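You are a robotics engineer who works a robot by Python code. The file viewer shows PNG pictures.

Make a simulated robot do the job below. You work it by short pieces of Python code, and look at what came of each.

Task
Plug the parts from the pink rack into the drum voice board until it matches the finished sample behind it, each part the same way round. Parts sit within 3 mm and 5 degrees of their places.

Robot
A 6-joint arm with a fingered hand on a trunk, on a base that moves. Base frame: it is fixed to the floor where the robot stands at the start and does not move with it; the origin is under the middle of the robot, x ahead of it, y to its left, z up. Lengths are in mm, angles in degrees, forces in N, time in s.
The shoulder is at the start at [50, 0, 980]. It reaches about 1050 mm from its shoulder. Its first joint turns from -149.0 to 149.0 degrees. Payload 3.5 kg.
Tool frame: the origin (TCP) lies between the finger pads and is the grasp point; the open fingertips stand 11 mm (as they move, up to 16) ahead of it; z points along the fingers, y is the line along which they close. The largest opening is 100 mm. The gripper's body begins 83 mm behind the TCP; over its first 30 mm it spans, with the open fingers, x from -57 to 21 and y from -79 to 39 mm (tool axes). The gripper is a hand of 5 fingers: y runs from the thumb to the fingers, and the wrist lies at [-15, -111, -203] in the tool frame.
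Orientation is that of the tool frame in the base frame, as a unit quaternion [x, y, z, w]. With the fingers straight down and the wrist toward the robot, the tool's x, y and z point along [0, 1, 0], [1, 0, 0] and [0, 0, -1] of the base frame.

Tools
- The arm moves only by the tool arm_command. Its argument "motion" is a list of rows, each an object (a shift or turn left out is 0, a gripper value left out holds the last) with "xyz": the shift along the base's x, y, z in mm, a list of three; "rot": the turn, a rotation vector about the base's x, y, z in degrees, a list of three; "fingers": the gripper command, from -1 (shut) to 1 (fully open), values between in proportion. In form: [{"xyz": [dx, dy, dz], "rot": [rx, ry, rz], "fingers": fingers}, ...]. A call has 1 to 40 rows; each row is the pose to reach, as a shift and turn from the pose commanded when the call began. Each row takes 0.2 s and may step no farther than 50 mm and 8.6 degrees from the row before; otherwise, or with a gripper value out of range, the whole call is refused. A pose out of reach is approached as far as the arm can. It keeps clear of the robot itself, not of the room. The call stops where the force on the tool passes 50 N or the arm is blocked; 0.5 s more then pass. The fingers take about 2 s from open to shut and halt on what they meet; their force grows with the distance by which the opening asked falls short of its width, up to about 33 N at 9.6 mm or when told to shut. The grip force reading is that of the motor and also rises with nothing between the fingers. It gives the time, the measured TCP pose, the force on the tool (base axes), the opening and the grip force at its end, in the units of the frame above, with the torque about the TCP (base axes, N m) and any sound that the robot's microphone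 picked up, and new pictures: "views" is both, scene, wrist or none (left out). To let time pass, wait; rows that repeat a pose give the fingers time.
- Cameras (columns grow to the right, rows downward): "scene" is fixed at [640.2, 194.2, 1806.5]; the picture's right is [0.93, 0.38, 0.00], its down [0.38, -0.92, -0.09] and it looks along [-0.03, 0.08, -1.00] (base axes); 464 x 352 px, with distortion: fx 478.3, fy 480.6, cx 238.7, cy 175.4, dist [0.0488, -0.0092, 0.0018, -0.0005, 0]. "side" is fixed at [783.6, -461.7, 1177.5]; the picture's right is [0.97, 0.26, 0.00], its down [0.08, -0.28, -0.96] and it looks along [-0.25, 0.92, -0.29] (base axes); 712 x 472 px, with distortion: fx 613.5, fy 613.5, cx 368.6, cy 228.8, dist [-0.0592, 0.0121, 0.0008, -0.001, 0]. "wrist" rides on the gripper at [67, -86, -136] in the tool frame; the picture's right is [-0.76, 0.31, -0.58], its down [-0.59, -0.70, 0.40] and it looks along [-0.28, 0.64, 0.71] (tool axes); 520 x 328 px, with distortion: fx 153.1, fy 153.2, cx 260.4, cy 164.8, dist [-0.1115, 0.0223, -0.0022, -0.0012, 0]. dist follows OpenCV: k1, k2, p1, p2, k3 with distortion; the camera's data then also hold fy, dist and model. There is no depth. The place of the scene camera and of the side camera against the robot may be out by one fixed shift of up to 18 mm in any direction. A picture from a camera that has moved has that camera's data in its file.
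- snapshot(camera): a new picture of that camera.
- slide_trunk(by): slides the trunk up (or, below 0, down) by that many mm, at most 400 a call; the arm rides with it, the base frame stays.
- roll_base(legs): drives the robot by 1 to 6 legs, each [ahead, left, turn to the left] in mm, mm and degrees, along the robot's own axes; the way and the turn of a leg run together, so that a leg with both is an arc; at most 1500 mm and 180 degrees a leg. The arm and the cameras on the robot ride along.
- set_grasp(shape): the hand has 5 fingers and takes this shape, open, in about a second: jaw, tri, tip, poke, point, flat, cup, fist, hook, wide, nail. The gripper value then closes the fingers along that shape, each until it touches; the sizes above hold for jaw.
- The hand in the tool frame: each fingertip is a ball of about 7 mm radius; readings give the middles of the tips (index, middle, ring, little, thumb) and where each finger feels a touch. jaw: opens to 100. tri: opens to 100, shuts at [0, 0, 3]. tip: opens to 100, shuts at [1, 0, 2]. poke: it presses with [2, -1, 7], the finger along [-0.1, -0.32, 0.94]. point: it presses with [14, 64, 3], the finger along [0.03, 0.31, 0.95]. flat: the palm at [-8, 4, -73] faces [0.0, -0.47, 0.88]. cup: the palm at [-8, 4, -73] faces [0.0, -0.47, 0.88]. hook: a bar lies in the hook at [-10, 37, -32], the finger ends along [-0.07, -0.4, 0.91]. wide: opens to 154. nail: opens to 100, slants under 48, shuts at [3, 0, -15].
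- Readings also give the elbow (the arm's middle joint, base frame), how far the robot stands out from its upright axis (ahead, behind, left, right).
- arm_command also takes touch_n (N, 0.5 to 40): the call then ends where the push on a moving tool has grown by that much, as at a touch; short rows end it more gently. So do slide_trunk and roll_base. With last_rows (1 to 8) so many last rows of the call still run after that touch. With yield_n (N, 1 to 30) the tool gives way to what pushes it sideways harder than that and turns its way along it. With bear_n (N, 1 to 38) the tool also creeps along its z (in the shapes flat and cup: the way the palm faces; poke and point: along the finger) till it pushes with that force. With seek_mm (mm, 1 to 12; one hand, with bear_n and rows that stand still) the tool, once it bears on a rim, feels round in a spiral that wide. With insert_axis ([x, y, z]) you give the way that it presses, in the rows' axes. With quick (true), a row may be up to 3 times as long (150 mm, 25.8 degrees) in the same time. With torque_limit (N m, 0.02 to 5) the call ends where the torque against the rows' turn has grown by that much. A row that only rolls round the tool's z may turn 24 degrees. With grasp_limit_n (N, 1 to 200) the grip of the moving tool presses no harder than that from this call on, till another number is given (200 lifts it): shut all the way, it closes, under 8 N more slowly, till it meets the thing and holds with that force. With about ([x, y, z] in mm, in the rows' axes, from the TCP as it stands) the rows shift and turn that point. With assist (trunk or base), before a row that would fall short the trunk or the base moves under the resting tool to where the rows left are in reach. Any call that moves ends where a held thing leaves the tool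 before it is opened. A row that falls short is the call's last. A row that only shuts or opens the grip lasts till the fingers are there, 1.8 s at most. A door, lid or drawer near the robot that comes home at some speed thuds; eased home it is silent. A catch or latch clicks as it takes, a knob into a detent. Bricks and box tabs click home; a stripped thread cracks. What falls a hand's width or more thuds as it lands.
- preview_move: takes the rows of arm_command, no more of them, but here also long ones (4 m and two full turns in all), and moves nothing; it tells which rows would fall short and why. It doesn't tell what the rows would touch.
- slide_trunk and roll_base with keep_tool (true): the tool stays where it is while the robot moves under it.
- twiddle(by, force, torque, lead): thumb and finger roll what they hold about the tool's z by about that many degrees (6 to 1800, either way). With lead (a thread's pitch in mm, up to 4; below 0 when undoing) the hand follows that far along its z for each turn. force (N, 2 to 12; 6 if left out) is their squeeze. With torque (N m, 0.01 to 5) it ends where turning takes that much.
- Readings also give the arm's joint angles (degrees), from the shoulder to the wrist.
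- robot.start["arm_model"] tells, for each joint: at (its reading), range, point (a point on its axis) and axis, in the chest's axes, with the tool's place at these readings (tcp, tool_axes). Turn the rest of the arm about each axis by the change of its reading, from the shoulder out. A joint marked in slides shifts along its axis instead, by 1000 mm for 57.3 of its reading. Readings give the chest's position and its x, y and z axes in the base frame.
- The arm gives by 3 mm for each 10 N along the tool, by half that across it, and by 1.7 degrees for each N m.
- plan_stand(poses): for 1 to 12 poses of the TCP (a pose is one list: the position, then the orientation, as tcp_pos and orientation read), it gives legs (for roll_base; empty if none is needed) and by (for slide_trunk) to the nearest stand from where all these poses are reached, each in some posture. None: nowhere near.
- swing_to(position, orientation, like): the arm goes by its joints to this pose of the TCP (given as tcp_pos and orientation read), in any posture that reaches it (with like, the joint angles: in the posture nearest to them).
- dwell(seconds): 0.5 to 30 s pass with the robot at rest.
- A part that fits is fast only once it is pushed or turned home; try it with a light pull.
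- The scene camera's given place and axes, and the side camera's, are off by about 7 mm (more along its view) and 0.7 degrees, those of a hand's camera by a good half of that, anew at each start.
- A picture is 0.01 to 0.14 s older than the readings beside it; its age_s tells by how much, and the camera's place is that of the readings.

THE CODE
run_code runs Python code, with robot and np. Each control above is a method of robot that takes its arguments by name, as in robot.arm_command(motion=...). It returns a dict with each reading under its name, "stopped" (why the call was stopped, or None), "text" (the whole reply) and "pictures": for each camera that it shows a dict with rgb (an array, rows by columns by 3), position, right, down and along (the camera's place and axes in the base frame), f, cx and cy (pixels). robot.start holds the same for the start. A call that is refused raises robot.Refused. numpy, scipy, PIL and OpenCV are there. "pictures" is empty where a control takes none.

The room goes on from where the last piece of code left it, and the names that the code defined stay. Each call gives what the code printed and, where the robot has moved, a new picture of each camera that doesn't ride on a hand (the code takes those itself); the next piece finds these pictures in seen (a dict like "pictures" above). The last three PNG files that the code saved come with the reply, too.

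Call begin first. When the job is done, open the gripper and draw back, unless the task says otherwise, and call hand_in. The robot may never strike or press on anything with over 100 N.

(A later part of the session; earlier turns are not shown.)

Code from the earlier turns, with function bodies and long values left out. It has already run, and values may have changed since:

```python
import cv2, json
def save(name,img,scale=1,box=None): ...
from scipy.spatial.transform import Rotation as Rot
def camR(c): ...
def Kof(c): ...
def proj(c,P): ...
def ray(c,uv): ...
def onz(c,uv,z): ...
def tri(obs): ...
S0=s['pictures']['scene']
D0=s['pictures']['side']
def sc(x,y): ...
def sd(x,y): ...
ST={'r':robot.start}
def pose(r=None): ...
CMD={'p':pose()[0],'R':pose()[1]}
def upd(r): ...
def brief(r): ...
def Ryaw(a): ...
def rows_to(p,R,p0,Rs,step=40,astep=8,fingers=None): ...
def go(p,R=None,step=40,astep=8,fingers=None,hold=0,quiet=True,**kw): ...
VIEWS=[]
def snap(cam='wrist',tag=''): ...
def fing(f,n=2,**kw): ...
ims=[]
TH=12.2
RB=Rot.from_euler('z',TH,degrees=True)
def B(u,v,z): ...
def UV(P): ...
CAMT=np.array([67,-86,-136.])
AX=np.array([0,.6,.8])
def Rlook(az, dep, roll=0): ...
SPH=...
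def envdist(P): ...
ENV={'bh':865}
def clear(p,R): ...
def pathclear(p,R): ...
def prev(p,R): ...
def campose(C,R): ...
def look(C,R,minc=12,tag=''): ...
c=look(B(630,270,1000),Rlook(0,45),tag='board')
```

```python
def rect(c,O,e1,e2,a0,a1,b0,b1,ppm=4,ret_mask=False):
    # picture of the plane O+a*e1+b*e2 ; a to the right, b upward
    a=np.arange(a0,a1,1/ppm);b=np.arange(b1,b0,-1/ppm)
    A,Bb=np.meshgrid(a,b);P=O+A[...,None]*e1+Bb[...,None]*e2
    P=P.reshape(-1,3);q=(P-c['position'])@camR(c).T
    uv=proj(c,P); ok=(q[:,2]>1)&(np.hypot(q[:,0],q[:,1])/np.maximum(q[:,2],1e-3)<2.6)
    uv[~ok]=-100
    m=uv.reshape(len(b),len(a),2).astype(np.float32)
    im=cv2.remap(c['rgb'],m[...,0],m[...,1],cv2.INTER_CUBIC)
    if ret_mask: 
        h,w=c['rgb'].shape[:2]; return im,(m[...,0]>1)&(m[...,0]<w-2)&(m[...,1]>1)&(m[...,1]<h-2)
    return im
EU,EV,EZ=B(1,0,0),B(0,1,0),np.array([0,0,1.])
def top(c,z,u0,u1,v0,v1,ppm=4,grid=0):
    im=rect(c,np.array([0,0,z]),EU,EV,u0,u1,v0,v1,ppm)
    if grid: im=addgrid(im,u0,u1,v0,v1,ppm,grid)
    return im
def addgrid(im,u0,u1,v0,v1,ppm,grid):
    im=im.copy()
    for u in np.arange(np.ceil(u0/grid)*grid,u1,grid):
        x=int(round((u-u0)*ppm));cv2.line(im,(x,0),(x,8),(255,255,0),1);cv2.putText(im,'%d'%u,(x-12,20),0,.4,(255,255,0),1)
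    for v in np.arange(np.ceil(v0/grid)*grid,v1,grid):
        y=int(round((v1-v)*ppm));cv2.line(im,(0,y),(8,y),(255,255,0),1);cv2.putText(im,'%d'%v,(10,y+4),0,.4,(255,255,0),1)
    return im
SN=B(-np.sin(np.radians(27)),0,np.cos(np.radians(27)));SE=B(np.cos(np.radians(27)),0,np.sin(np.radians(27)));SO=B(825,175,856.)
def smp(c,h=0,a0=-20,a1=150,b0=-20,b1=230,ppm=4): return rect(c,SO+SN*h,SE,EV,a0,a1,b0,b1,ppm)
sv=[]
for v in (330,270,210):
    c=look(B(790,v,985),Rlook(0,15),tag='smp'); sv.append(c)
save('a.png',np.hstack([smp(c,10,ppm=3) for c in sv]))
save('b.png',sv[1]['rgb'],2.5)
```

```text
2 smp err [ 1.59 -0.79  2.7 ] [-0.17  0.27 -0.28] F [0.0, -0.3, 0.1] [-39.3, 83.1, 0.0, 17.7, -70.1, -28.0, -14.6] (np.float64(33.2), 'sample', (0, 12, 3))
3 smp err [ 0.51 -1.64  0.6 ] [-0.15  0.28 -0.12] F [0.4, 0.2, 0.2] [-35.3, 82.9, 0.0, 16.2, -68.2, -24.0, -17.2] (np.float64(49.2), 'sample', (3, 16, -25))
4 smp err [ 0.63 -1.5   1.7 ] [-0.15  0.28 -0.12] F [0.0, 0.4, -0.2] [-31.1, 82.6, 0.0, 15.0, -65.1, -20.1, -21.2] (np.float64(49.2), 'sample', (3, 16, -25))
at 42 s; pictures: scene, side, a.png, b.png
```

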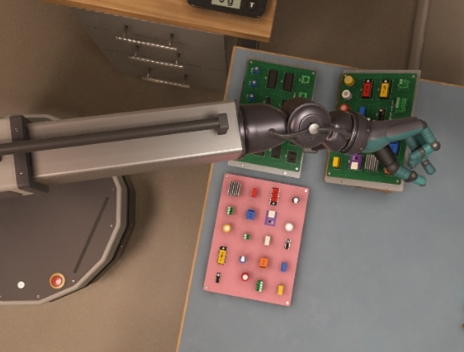

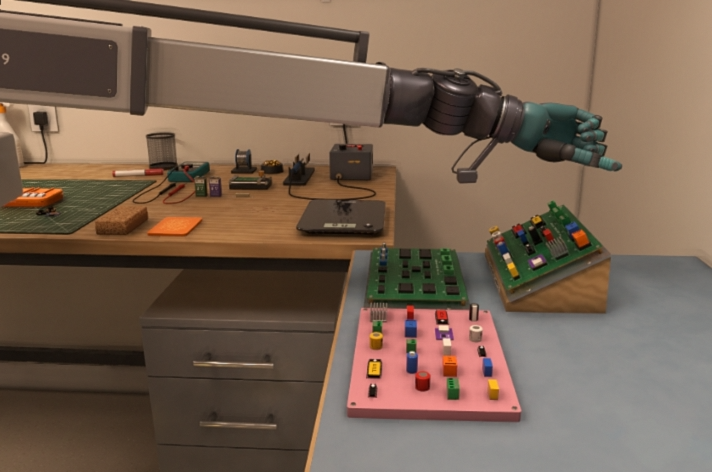

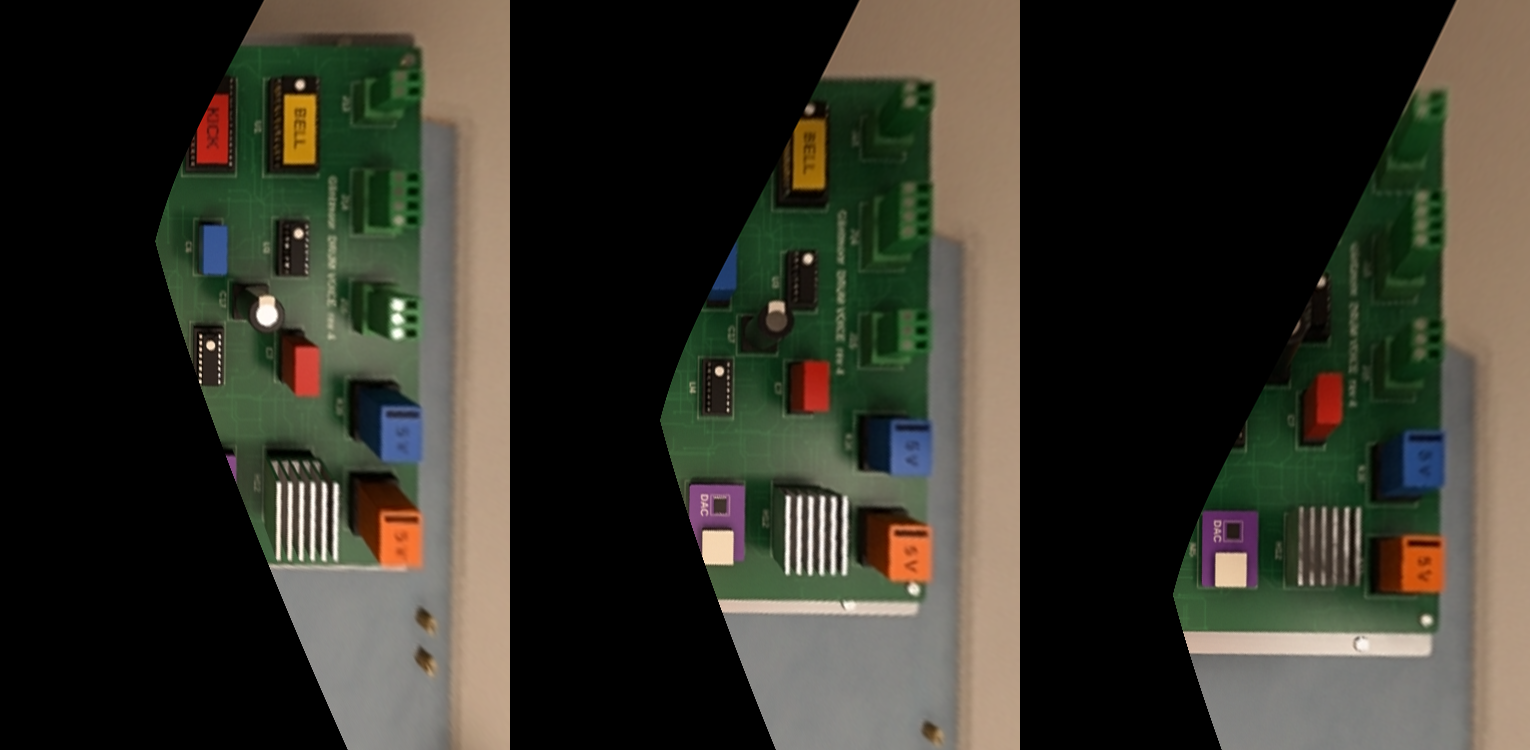

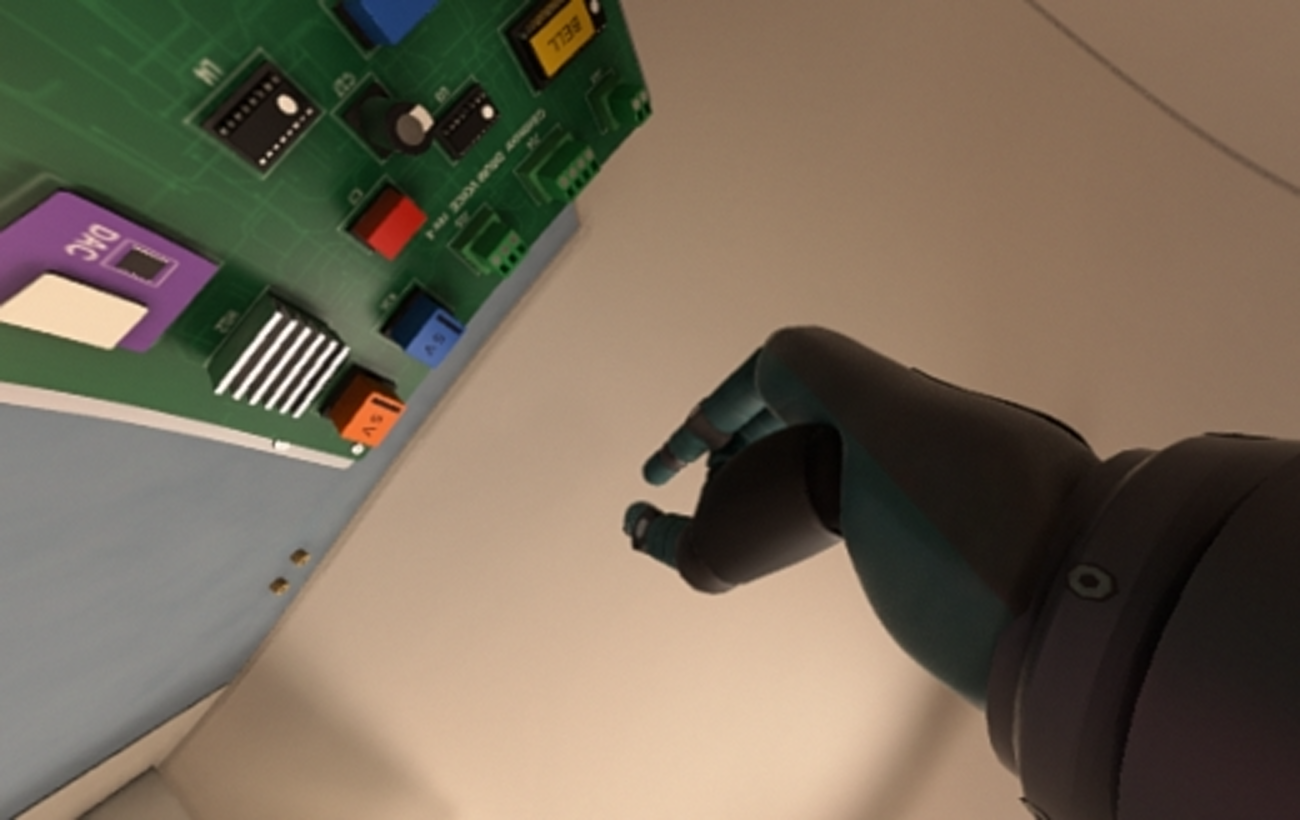

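```python
print(tri([(S0,np.array([270,38.])),(D0,np.array([397,238.]))]))
sv2=[]
for v in (240,300,350,390):
    c=look(B(755,v,965),Rlook(0,20),tag='smp'); 
    if c: sv2.append(c)
save('a.png',np.hstack([smp(c,15,-20,110,ppm=4) for c in sv2[:2]]))
save('b.png',np.hstack([smp(c,15,-20,110,ppm=4) for c in sv2[2:]]))
```

```text
(array([559.4 , 563.55, 839.83]), [array([-0.19,  0.01]), array([ 0.22, -0.02])])
5 smp err [ 0.14 -1.31  2.2 ] [-0.13 -0.09 -0.1 ] F [0.2, -0.4, 0.1] [-34.0, 81.2, 0.0, 14.4, -59.7, -23.8, -24.7] (np.float64(14.4), 'sample', (0, 12, 3))
6 smp err [ 1.62 -0.76  0.4 ] [-0.13 -0.09 -0.1 ] F [0.5, 0.3, 0.3] [-38.2, 81.4, 0.0, 15.8, -62.9, -27.6, -20.5] (np.float64(14.4), 'sample', (0, 12, 3))
7 smp err [ 1.29 -0.03  1.  ] [-0.09  0.06 -0.12] F [0.3, 0.4, -0.4] [-41.6, 81.6, 0.0, 17.1, -64.6, -30.7, -17.9] (np.float64(14.4), 'sample', (0, 12, 3))
8 smp err [ 2.24 -0.43  0.4 ] [-0.09  0.06 -0.12] F [-0.6, 0.3, -0.6] [-44.1, 81.9, 0.0, 18.3, -65.4, -33.0, -16.5] (np.float64(14.4), 'sample', (0, 12, 3))
at 46 s; pictures: scene, side, a.png, b.png
```

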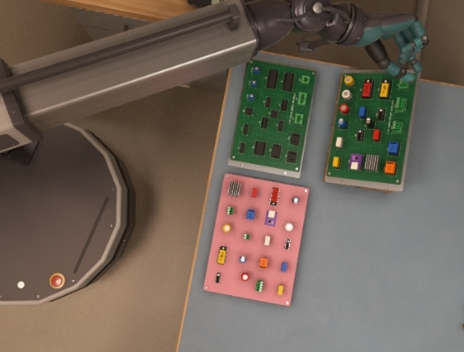

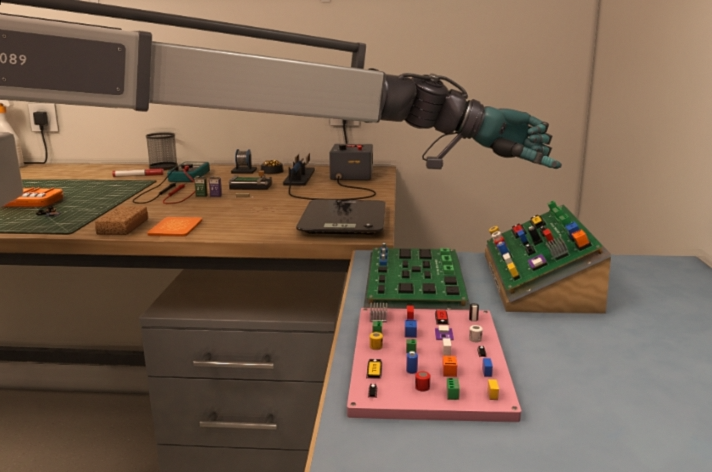

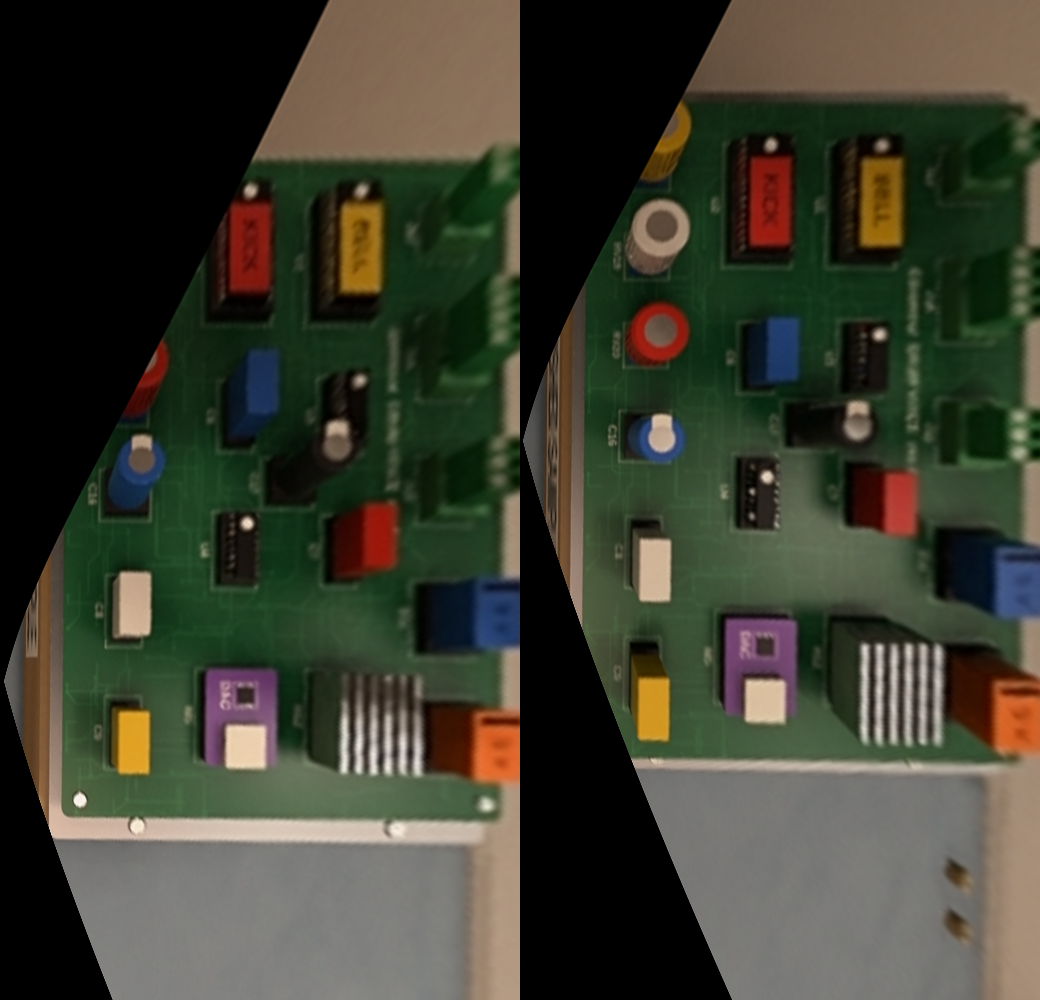

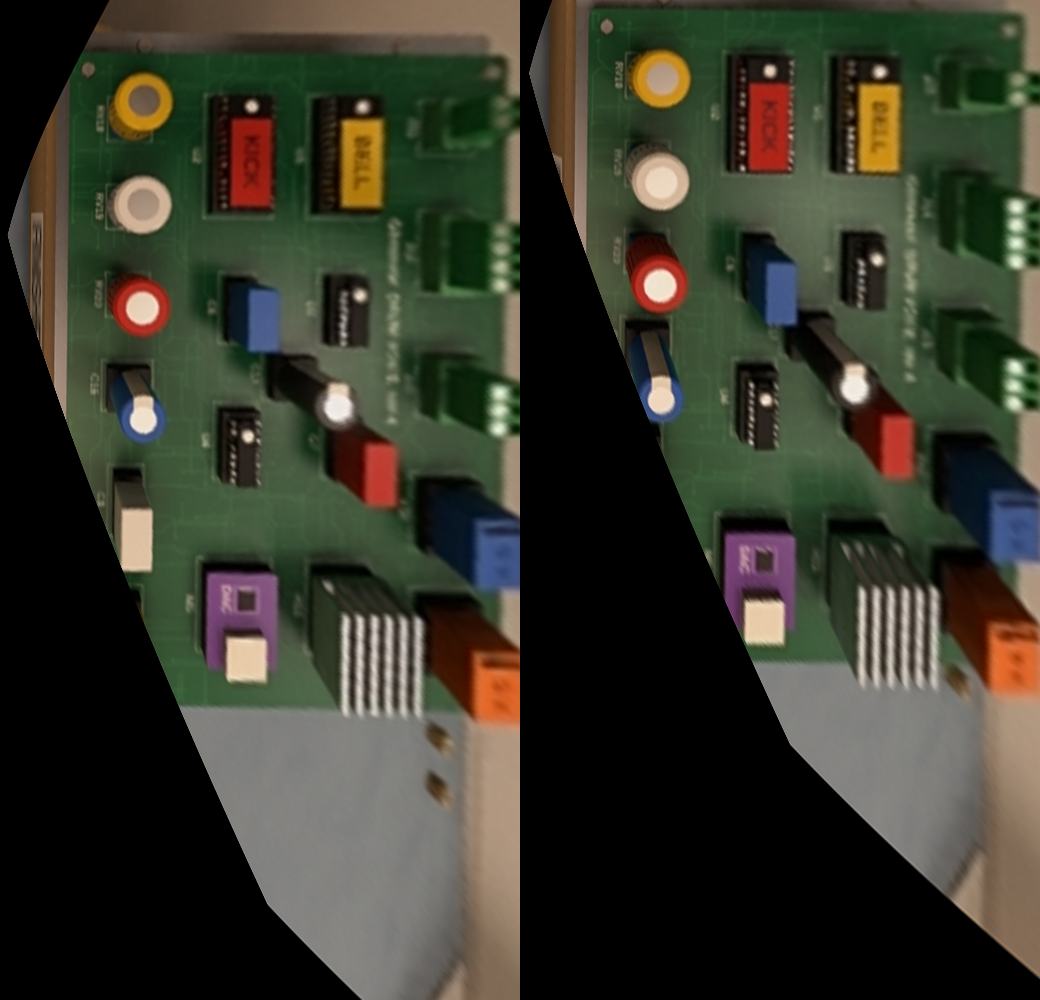

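```python
look(B(700,380,1000),Rlook(0,25),tag='mix')
bv=[]
for C,R in [(B(620,380,985),Rlook(0,42)),(B(620,300,985),Rlook(0,42)),(B(620,220,985),Rlook(0,42)),(B(620,130,975),Rlook(0,42)),(B(600,130,950),Rlook(-5,38)),(B(590,50,950),Rlook(0,38)),(B(590,-30,950),Rlook(0,38)),(B(660,-30,950),Rlook(0,38)),(B(660,50,950),Rlook(0,38)),(B(660,130,955),Rlook(-15,38))]:
    c=look(C,R,tag='br')
    if c: bv.append(c)
save('a.png',np.hstack([top(c,843,610,790,150,400,3,20) for c in bv[:3]]))
save('b.png',np.hstack([top(c,848,610,810,-110,150,3,20) for c in bv[4:7]]))
save('c.png',np.hstack([top(c,848,610,810,-110,150,3,20) for c in bv[7:]]))
```

```text
9 mix err [ 1.24 -0.24  2.87] [ 0.14 -0.15 -0.02] F [0.5, 0.3, 0.0] [-45.3, 84.3, 0.0, 15.5, -55.2, -36.9, -25.6] (np.float64(14.4), 'sample', (0, 12, 3))
10 br err [ 1.67 -1.09  1.64] [-0.12  0.04  0.03] F [0.3, 0.0, 0.5] [-47.4, 83.1, 0.0, 13.3, -35.6, -47.0, -38.7] (np.float64(37.3), 'sample', (0, 12, 3))
11 br err [ 0.47 -1.9   1.94] [-0.32  0.1   0.19] F [0.9, -0.5, -0.2] [-41.8, 82.7, 0.0, 10.7, -31.9, -43.5, -44.9] (np.float64(37.3), 'sample', (0, 12, 3))
12 br err [ 0.06 -0.21  1.24] [-0.19  0.2  -0.04] F [0.0, 0.1, 0.7] [-35.6, 82.2, 0.0, 8.8, -27.0, -40.0, -52.6] (np.float64(37.3), 'sample', (0, 12, 3))
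13 br err [0.64 0.06 1.14] [-0.17  0.07  0.13] F [0.1, 1.3, 0.1] [-27.5, 80.9, 0.0, 7.2, -19.4, -35.7, -63.7] (np.float64(30.3), 'sample', (0, 12, 3))
14 br err [-0.21 -3.07  2.46] [-0.02  0.1  -0.06] F [-0.4, 0.3, 0.6] [-28.1, 78.0, 0.0, 6.0, -31.5, -32.0, -49.2] (np.float64(28.1), 'rack', (0, 12, 3))
15 br err [ 1.53 -3.77  2.76] [-0.09 -0.05 -0.  ] F [0.6, -0.1, 1.0] [-20.3, 77.5, 0.0, 4.4, -14.3, -26.5, -72.2] (np.float64(28.1), 'rack', (0, 12, 3))
16 br err [ 0.72 -2.48  0.76] [-0.09 -0.05 -0.  ] F [0.3, 0.1, 0.1] [-11.9, 77.2, 0.0, 4.2, 0.7, -25.3, -90.9] (np.float64(28.1), 'rack', (0, 12, 3))
17 br err [ 0.8  -1.77  0.26] [-0.18 -0.04 -0.05] F [0.0, 0.0, 0.3] [-12.0, 78.6, 0.0, 8.1, 0.2, -26.7, -90.3] (np.float64(28.1), 'rack', (0, 12, 3))
18 br err [ 1.81 -2.26  2.26] [-0.23  0.04 -0.23] F [0.3, -0.3, 0.6] [-19.4, 78.9, 0.0, 8.3, -12.5, -27.7, -74.4] (np.float64(41.3), 'rack', (3, 16, -25))
19 br err [ 1.26 -2.06  0.26] [-0.3   0.09 -0.13] F [1.2, 0.3, -0.7] [-26.7, 79.6, 0.0, 9.5, -38.7, -38.3, -38.6] (np.float64(31.1), 'sample', (6, 22, -50))
at 58 s; pictures: scene, side, a.png, b.png, c.png
```

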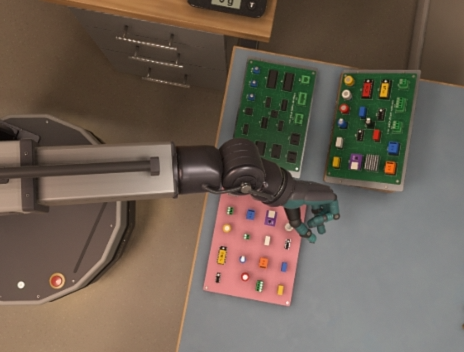

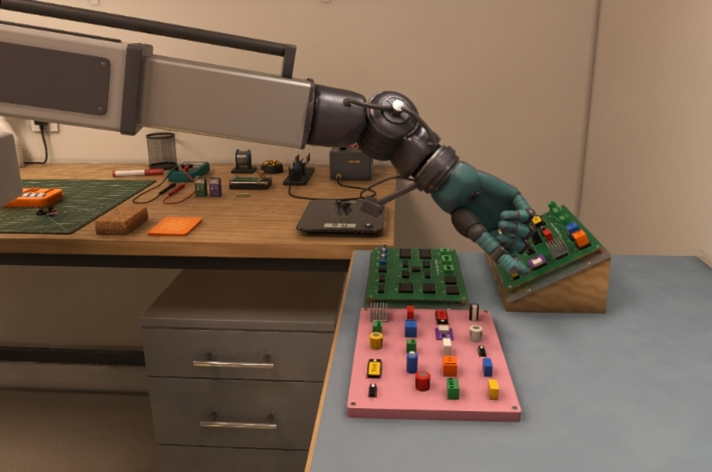

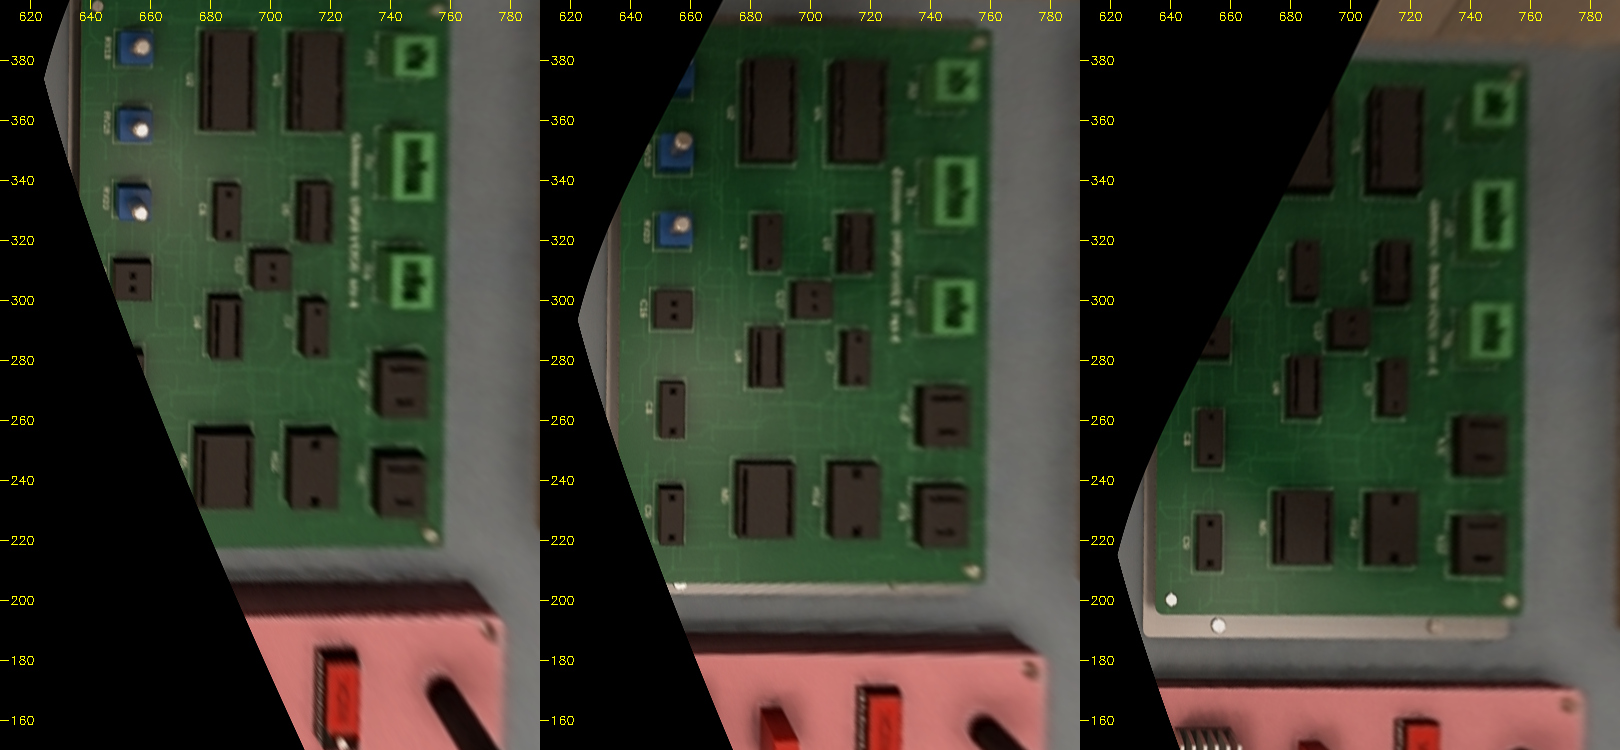

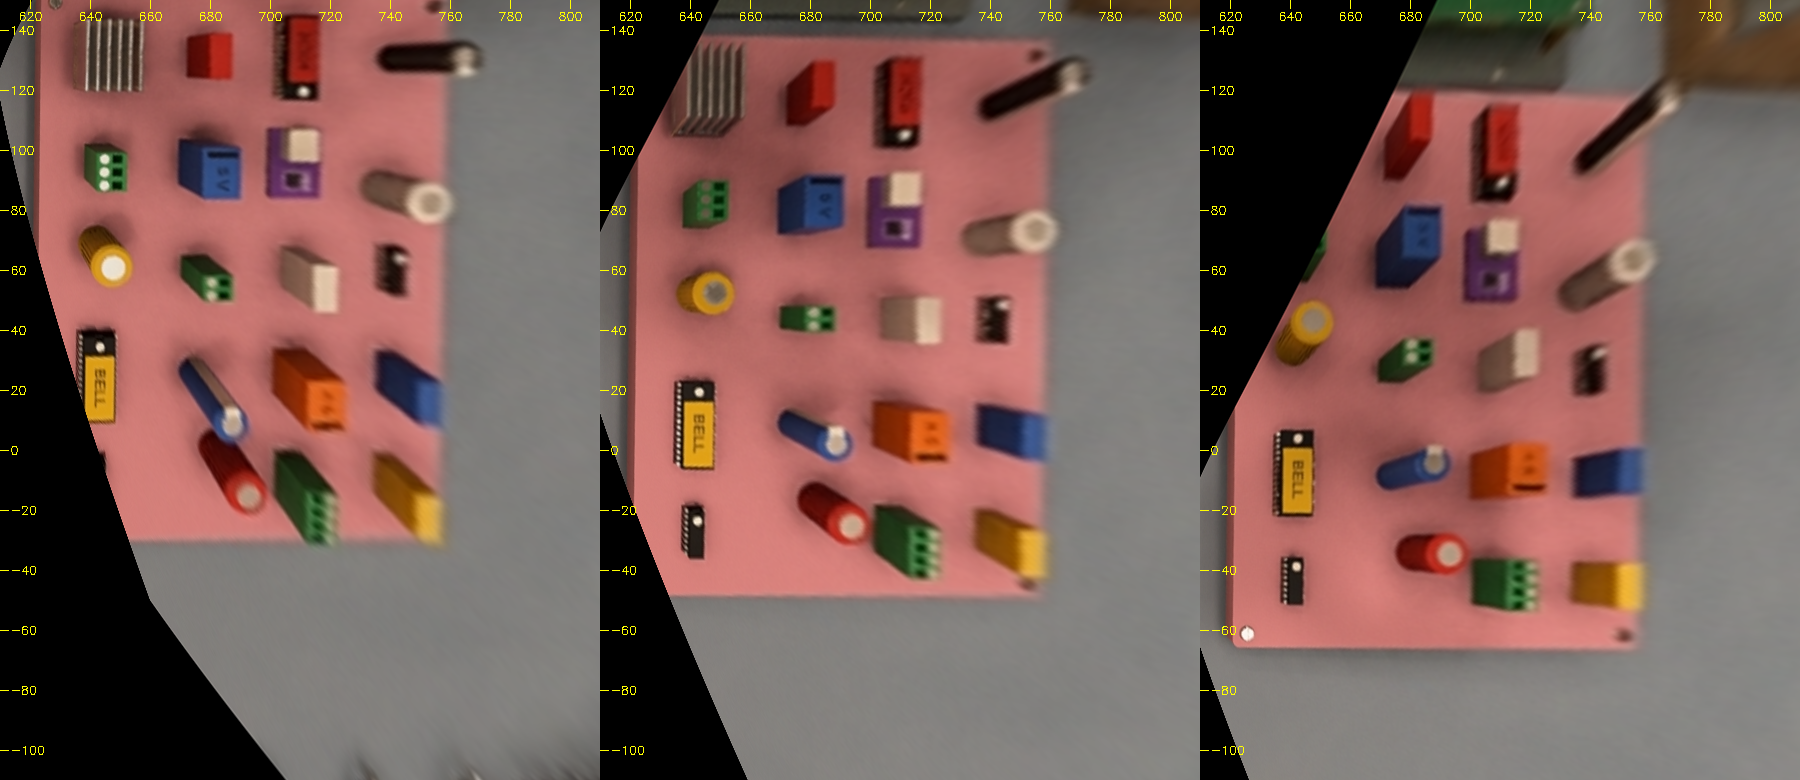

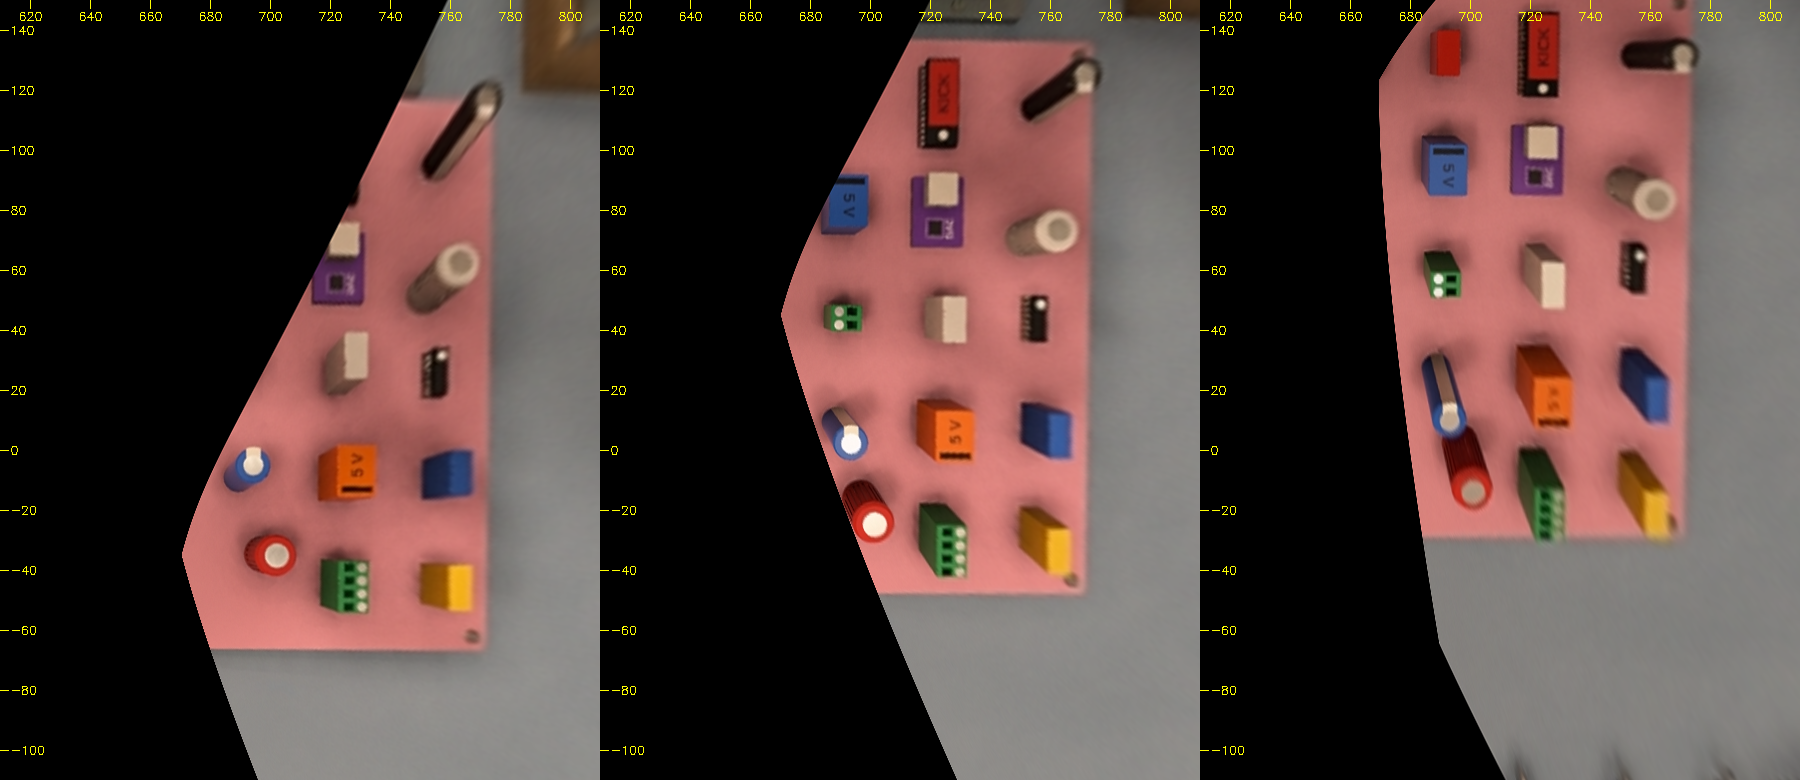

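```python
def Ry(a): return Ryaw(TH+a)
def lookp(p,R,**k): return look(np.array(p)+R.apply(CAMT),R,**k)
lookp(B(740,100,980),Rlook(-5,45,-20),tag='t')
n0=len(VIEWS)
for (u,v,z,a) in [(700,60,960,0),(700,-60,900,0),(700,40,900,0),(700,150,900,0),(700,250,890,0),(700,330,890,0),(700,300,900,-45),(700,300,900,-85),(700,180,900,-85),(700,60,900,-85),(700,-40,900,-45),(700,0,900,45),(700,0,900,85),(700,120,900,85),(700,260,900,85),(700,260,900,45),(680,150,960,20)]:
    lookp(B(u,v,z),Ry(a),tag='vert')
for c in VIEWS[::4]:
    R=Rot.from_quat(c['q']); print(R.inv().apply(c['position']-c['tcp']),np.round(R.inv().apply(camR(c)),3).ravel())
save('a.png',np.vstack([np.hstack([c['rgb'] for c in VIEWS[n0+i:n0+i+3]]) for i in (0,3,6,9,12)]))
```

```text
20 t err [ 2.64 -1.92  1.2 ] [-0.04 -0.26  0.24] F [-0.2, -0.5, 0.7] [-28.5, 86.5, 0.0, 4.6, -20.9, -45.2, -79.7] (np.float64(31.1), 'sample', (6, 22, -50))
21 vert err [-0.41 -0.47  1.3 ] [ 0.16  0.02 -0.02] F [-0.2, 0.9, -0.1] [-17.8, 88.3, 0.0, 3.6, -4.1, -51.6, 7.1] (np.float64(87.0), 'rack', (0, 12, 3))
22 vert err [-0.67 -2.38  0.4 ] [0.07 0.09 0.14] F [-0.6, 1.3, 0.2] [-5.0, 82.1, 0.0, 4.0, 6.2, -45.6, -10.1] (np.float64(27.0), 'rack', (0, 12, 3))
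23 vert err [-0.64  0.08  1.6 ] [-0.09  0.07 -0.02] F [-0.3, -0.3, -0.3] [-15.8, 82.0, 0.0, 3.8, -3.1, -45.2, 5.0] (np.float64(27.0), 'rack', (0, 12, 3))
24 vert err [-1.19 -0.84  1.1 ] [-0.09  0.07 -0.02] F [-0.4, -1.1, 0.2] [-27.1, 82.3, 0.0, 4.8, -12.2, -47.0, 20.4] (np.float64(24.0), 'board', (0, 12, 3))
25 vert err [ 2.04 -2.08  3.  ] [-0.09  0.07 -0.02] F [-0.1, 0.0, -0.4] [-36.3, 81.9, 0.0, 6.8, -18.9, -49.1, 32.3] (np.float64(14.0), 'board', (0, 12, 3))
26 vert err [1.35 0.23 1.3 ] [-0.16 -0.02 -0.02] F [-0.7, -0.1, 0.3] [-43.1, 82.3, 0.0, 9.0, -23.1, -51.8, 40.3] (np.float64(14.0), 'board', (0, 12, 3))
27 vert err [ 0.91 -3.55  1.3 ] [ 0.16 -0.05  0.03] F [0.3, 0.3, -0.8] [-45.8, 83.6, 0.0, 11.5, -36.9, -78.1, 84.7] (np.float64(14.0), 'board', (0, 12, 3))
28 vert err [ 0.11 -1.05  0.3 ] [-0.1  -0.13  0.05] F [0.1, -0.9, -0.3] [-45.8, 84.2, 0.0, 15.8, -32.8, -102.0, 116.8] (np.float64(24.0), 'board', (0, 12, 3))
29 vert err [-0.65 -2.96  0.6 ] [0.   0.   0.16] F [-0.7, -0.6, -0.1] [-37.5, 83.7, 0.0, 12.4, -34.6, -96.8, 110.1] (np.float64(24.0), 'board', (0, 12, 3))
30 vert err [ 0.29 -0.87  1.5 ] [0.   0.   0.05] F [0.6, 0.7, 0.2] [-28.0, 83.4, 0.0, 10.1, -36.2, -91.1, 102.4] (np.float64(24.0), 'board', (0, 12, 3))
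31 vert err [ 0.76 -1.43  0.7 ] [-0.1  -0.05  0.03] F [-0.5, -0.1, 1.1] [-15.9, 82.4, 0.0, 5.1, -31.5, -60.0, 59.1] (np.float64(27.0), 'rack', (0, 12, 3))
32 vert err [ 1.71 -3.03  1.  ] [ 0.11 -0.03 -0.19] F [-0.4, -0.7, -0.6] [-4.2, 82.7, 0.0, 6.6, 32.9, -62.5, -63.0] (np.float64(27.0), 'rack', (0, 12, 3))
33 vert err [ 1.91 -1.93  0.2 ] [-0.11 -0.12  0.02] F [0.0, 0.5, -0.6] [-3.2, 83.5, 0.0, 10.9, 36.9, -87.2, -97.3] (np.float64(27.0), 'rack', (0, 12, 3))
34 vert err [0.87 0.68 1.2 ] [-0.22 -0.13 -0.09] F [-0.4, 0.0, -0.1] [-13.7, 83.5, 0.0, 10.4, 37.1, -80.9, -88.7] (np.float64(27.0), 'rack', (0, 12, 3))
35 vert err [ 0.15 -0.86  1.4 ] [-0.23 -0.01 -0.09] F [0.5, -0.1, 0.6] [-25.6, 83.7, 0.0, 11.4, 36.4, -74.0, -79.0] (np.float64(24.0), 'board', (0, 12, 3))
36 vert err [ 0.65 -1.66  1.9 ] [-0.03 -0.11  0.03] F [-0.8, 0.7, 0.1] [-29.1, 82.9, 0.0, 7.7, 21.3, -51.1, -36.8] (np.float64(24.0), 'board', (0, 12, 3))
37 vert err [ 1.96 -1.41  1.3 ] [ 0.1  -0.06  0.06] F [-0.3, 0.2, -0.1] [-23.3, 88.3, 0.0, 3.7, 6.9, -51.7, -11.3] (np.float64(24.0), 'board', (0, 12, 3))
[  65.59  -84.95 -136.94] [-0.76  0.31 -0.58 -0.59 -0.7   0.4  -0.28  0.64  0.71]
[  65.52  -83.23 -136.04] [-0.76  0.31 -0.58 -0.59 -0.7   0.4  -0.28  0.64  0.71]
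[  64.46  -84.6  -135.54] [-0.76  0.31 -0.58 -0.59 -0.7   0.4  -0.28  0.64  0.71]
[  65.42  -85.16 -134.88] [-0.76  0.31 -0.58 -0.59 -0.7   0.4  -0.28  0.64  0.71]
[  64.35  -84.48 -135.24] [-0.76  0.31 -0.58 -0.59 -0.7   0.4  -0.28  0.64  0.71]
[  63.81  -85.72 -135.63] [-0.76  0.31 -0.58 -0.59 -0.7   0.4  -0.28  0.64  0.71]
[  67.4   -82.92 -136.56] [-0.76  0.31 -0.58 -0.59 -0.7   0.4  -0.28  0.64  0.71]
[  68.86  -85.5  -135.78] [-0.76  0.3  -0.58 -0.59 -0.7   0.4  -0.28  0.64  0.71]
[  66.45  -83.36 -138.02] [-0.76  0.31 -0.58 -0.59 -0.7   0.4  -0.28  0.64  0.71]
[  65.92  -84.63 -136.07] [-0.76  0.3  -0.58 -0.59 -0.7   0.4  -0.29  0.64  0.71]
at 92 s; pictures: scene, side, a.png
```

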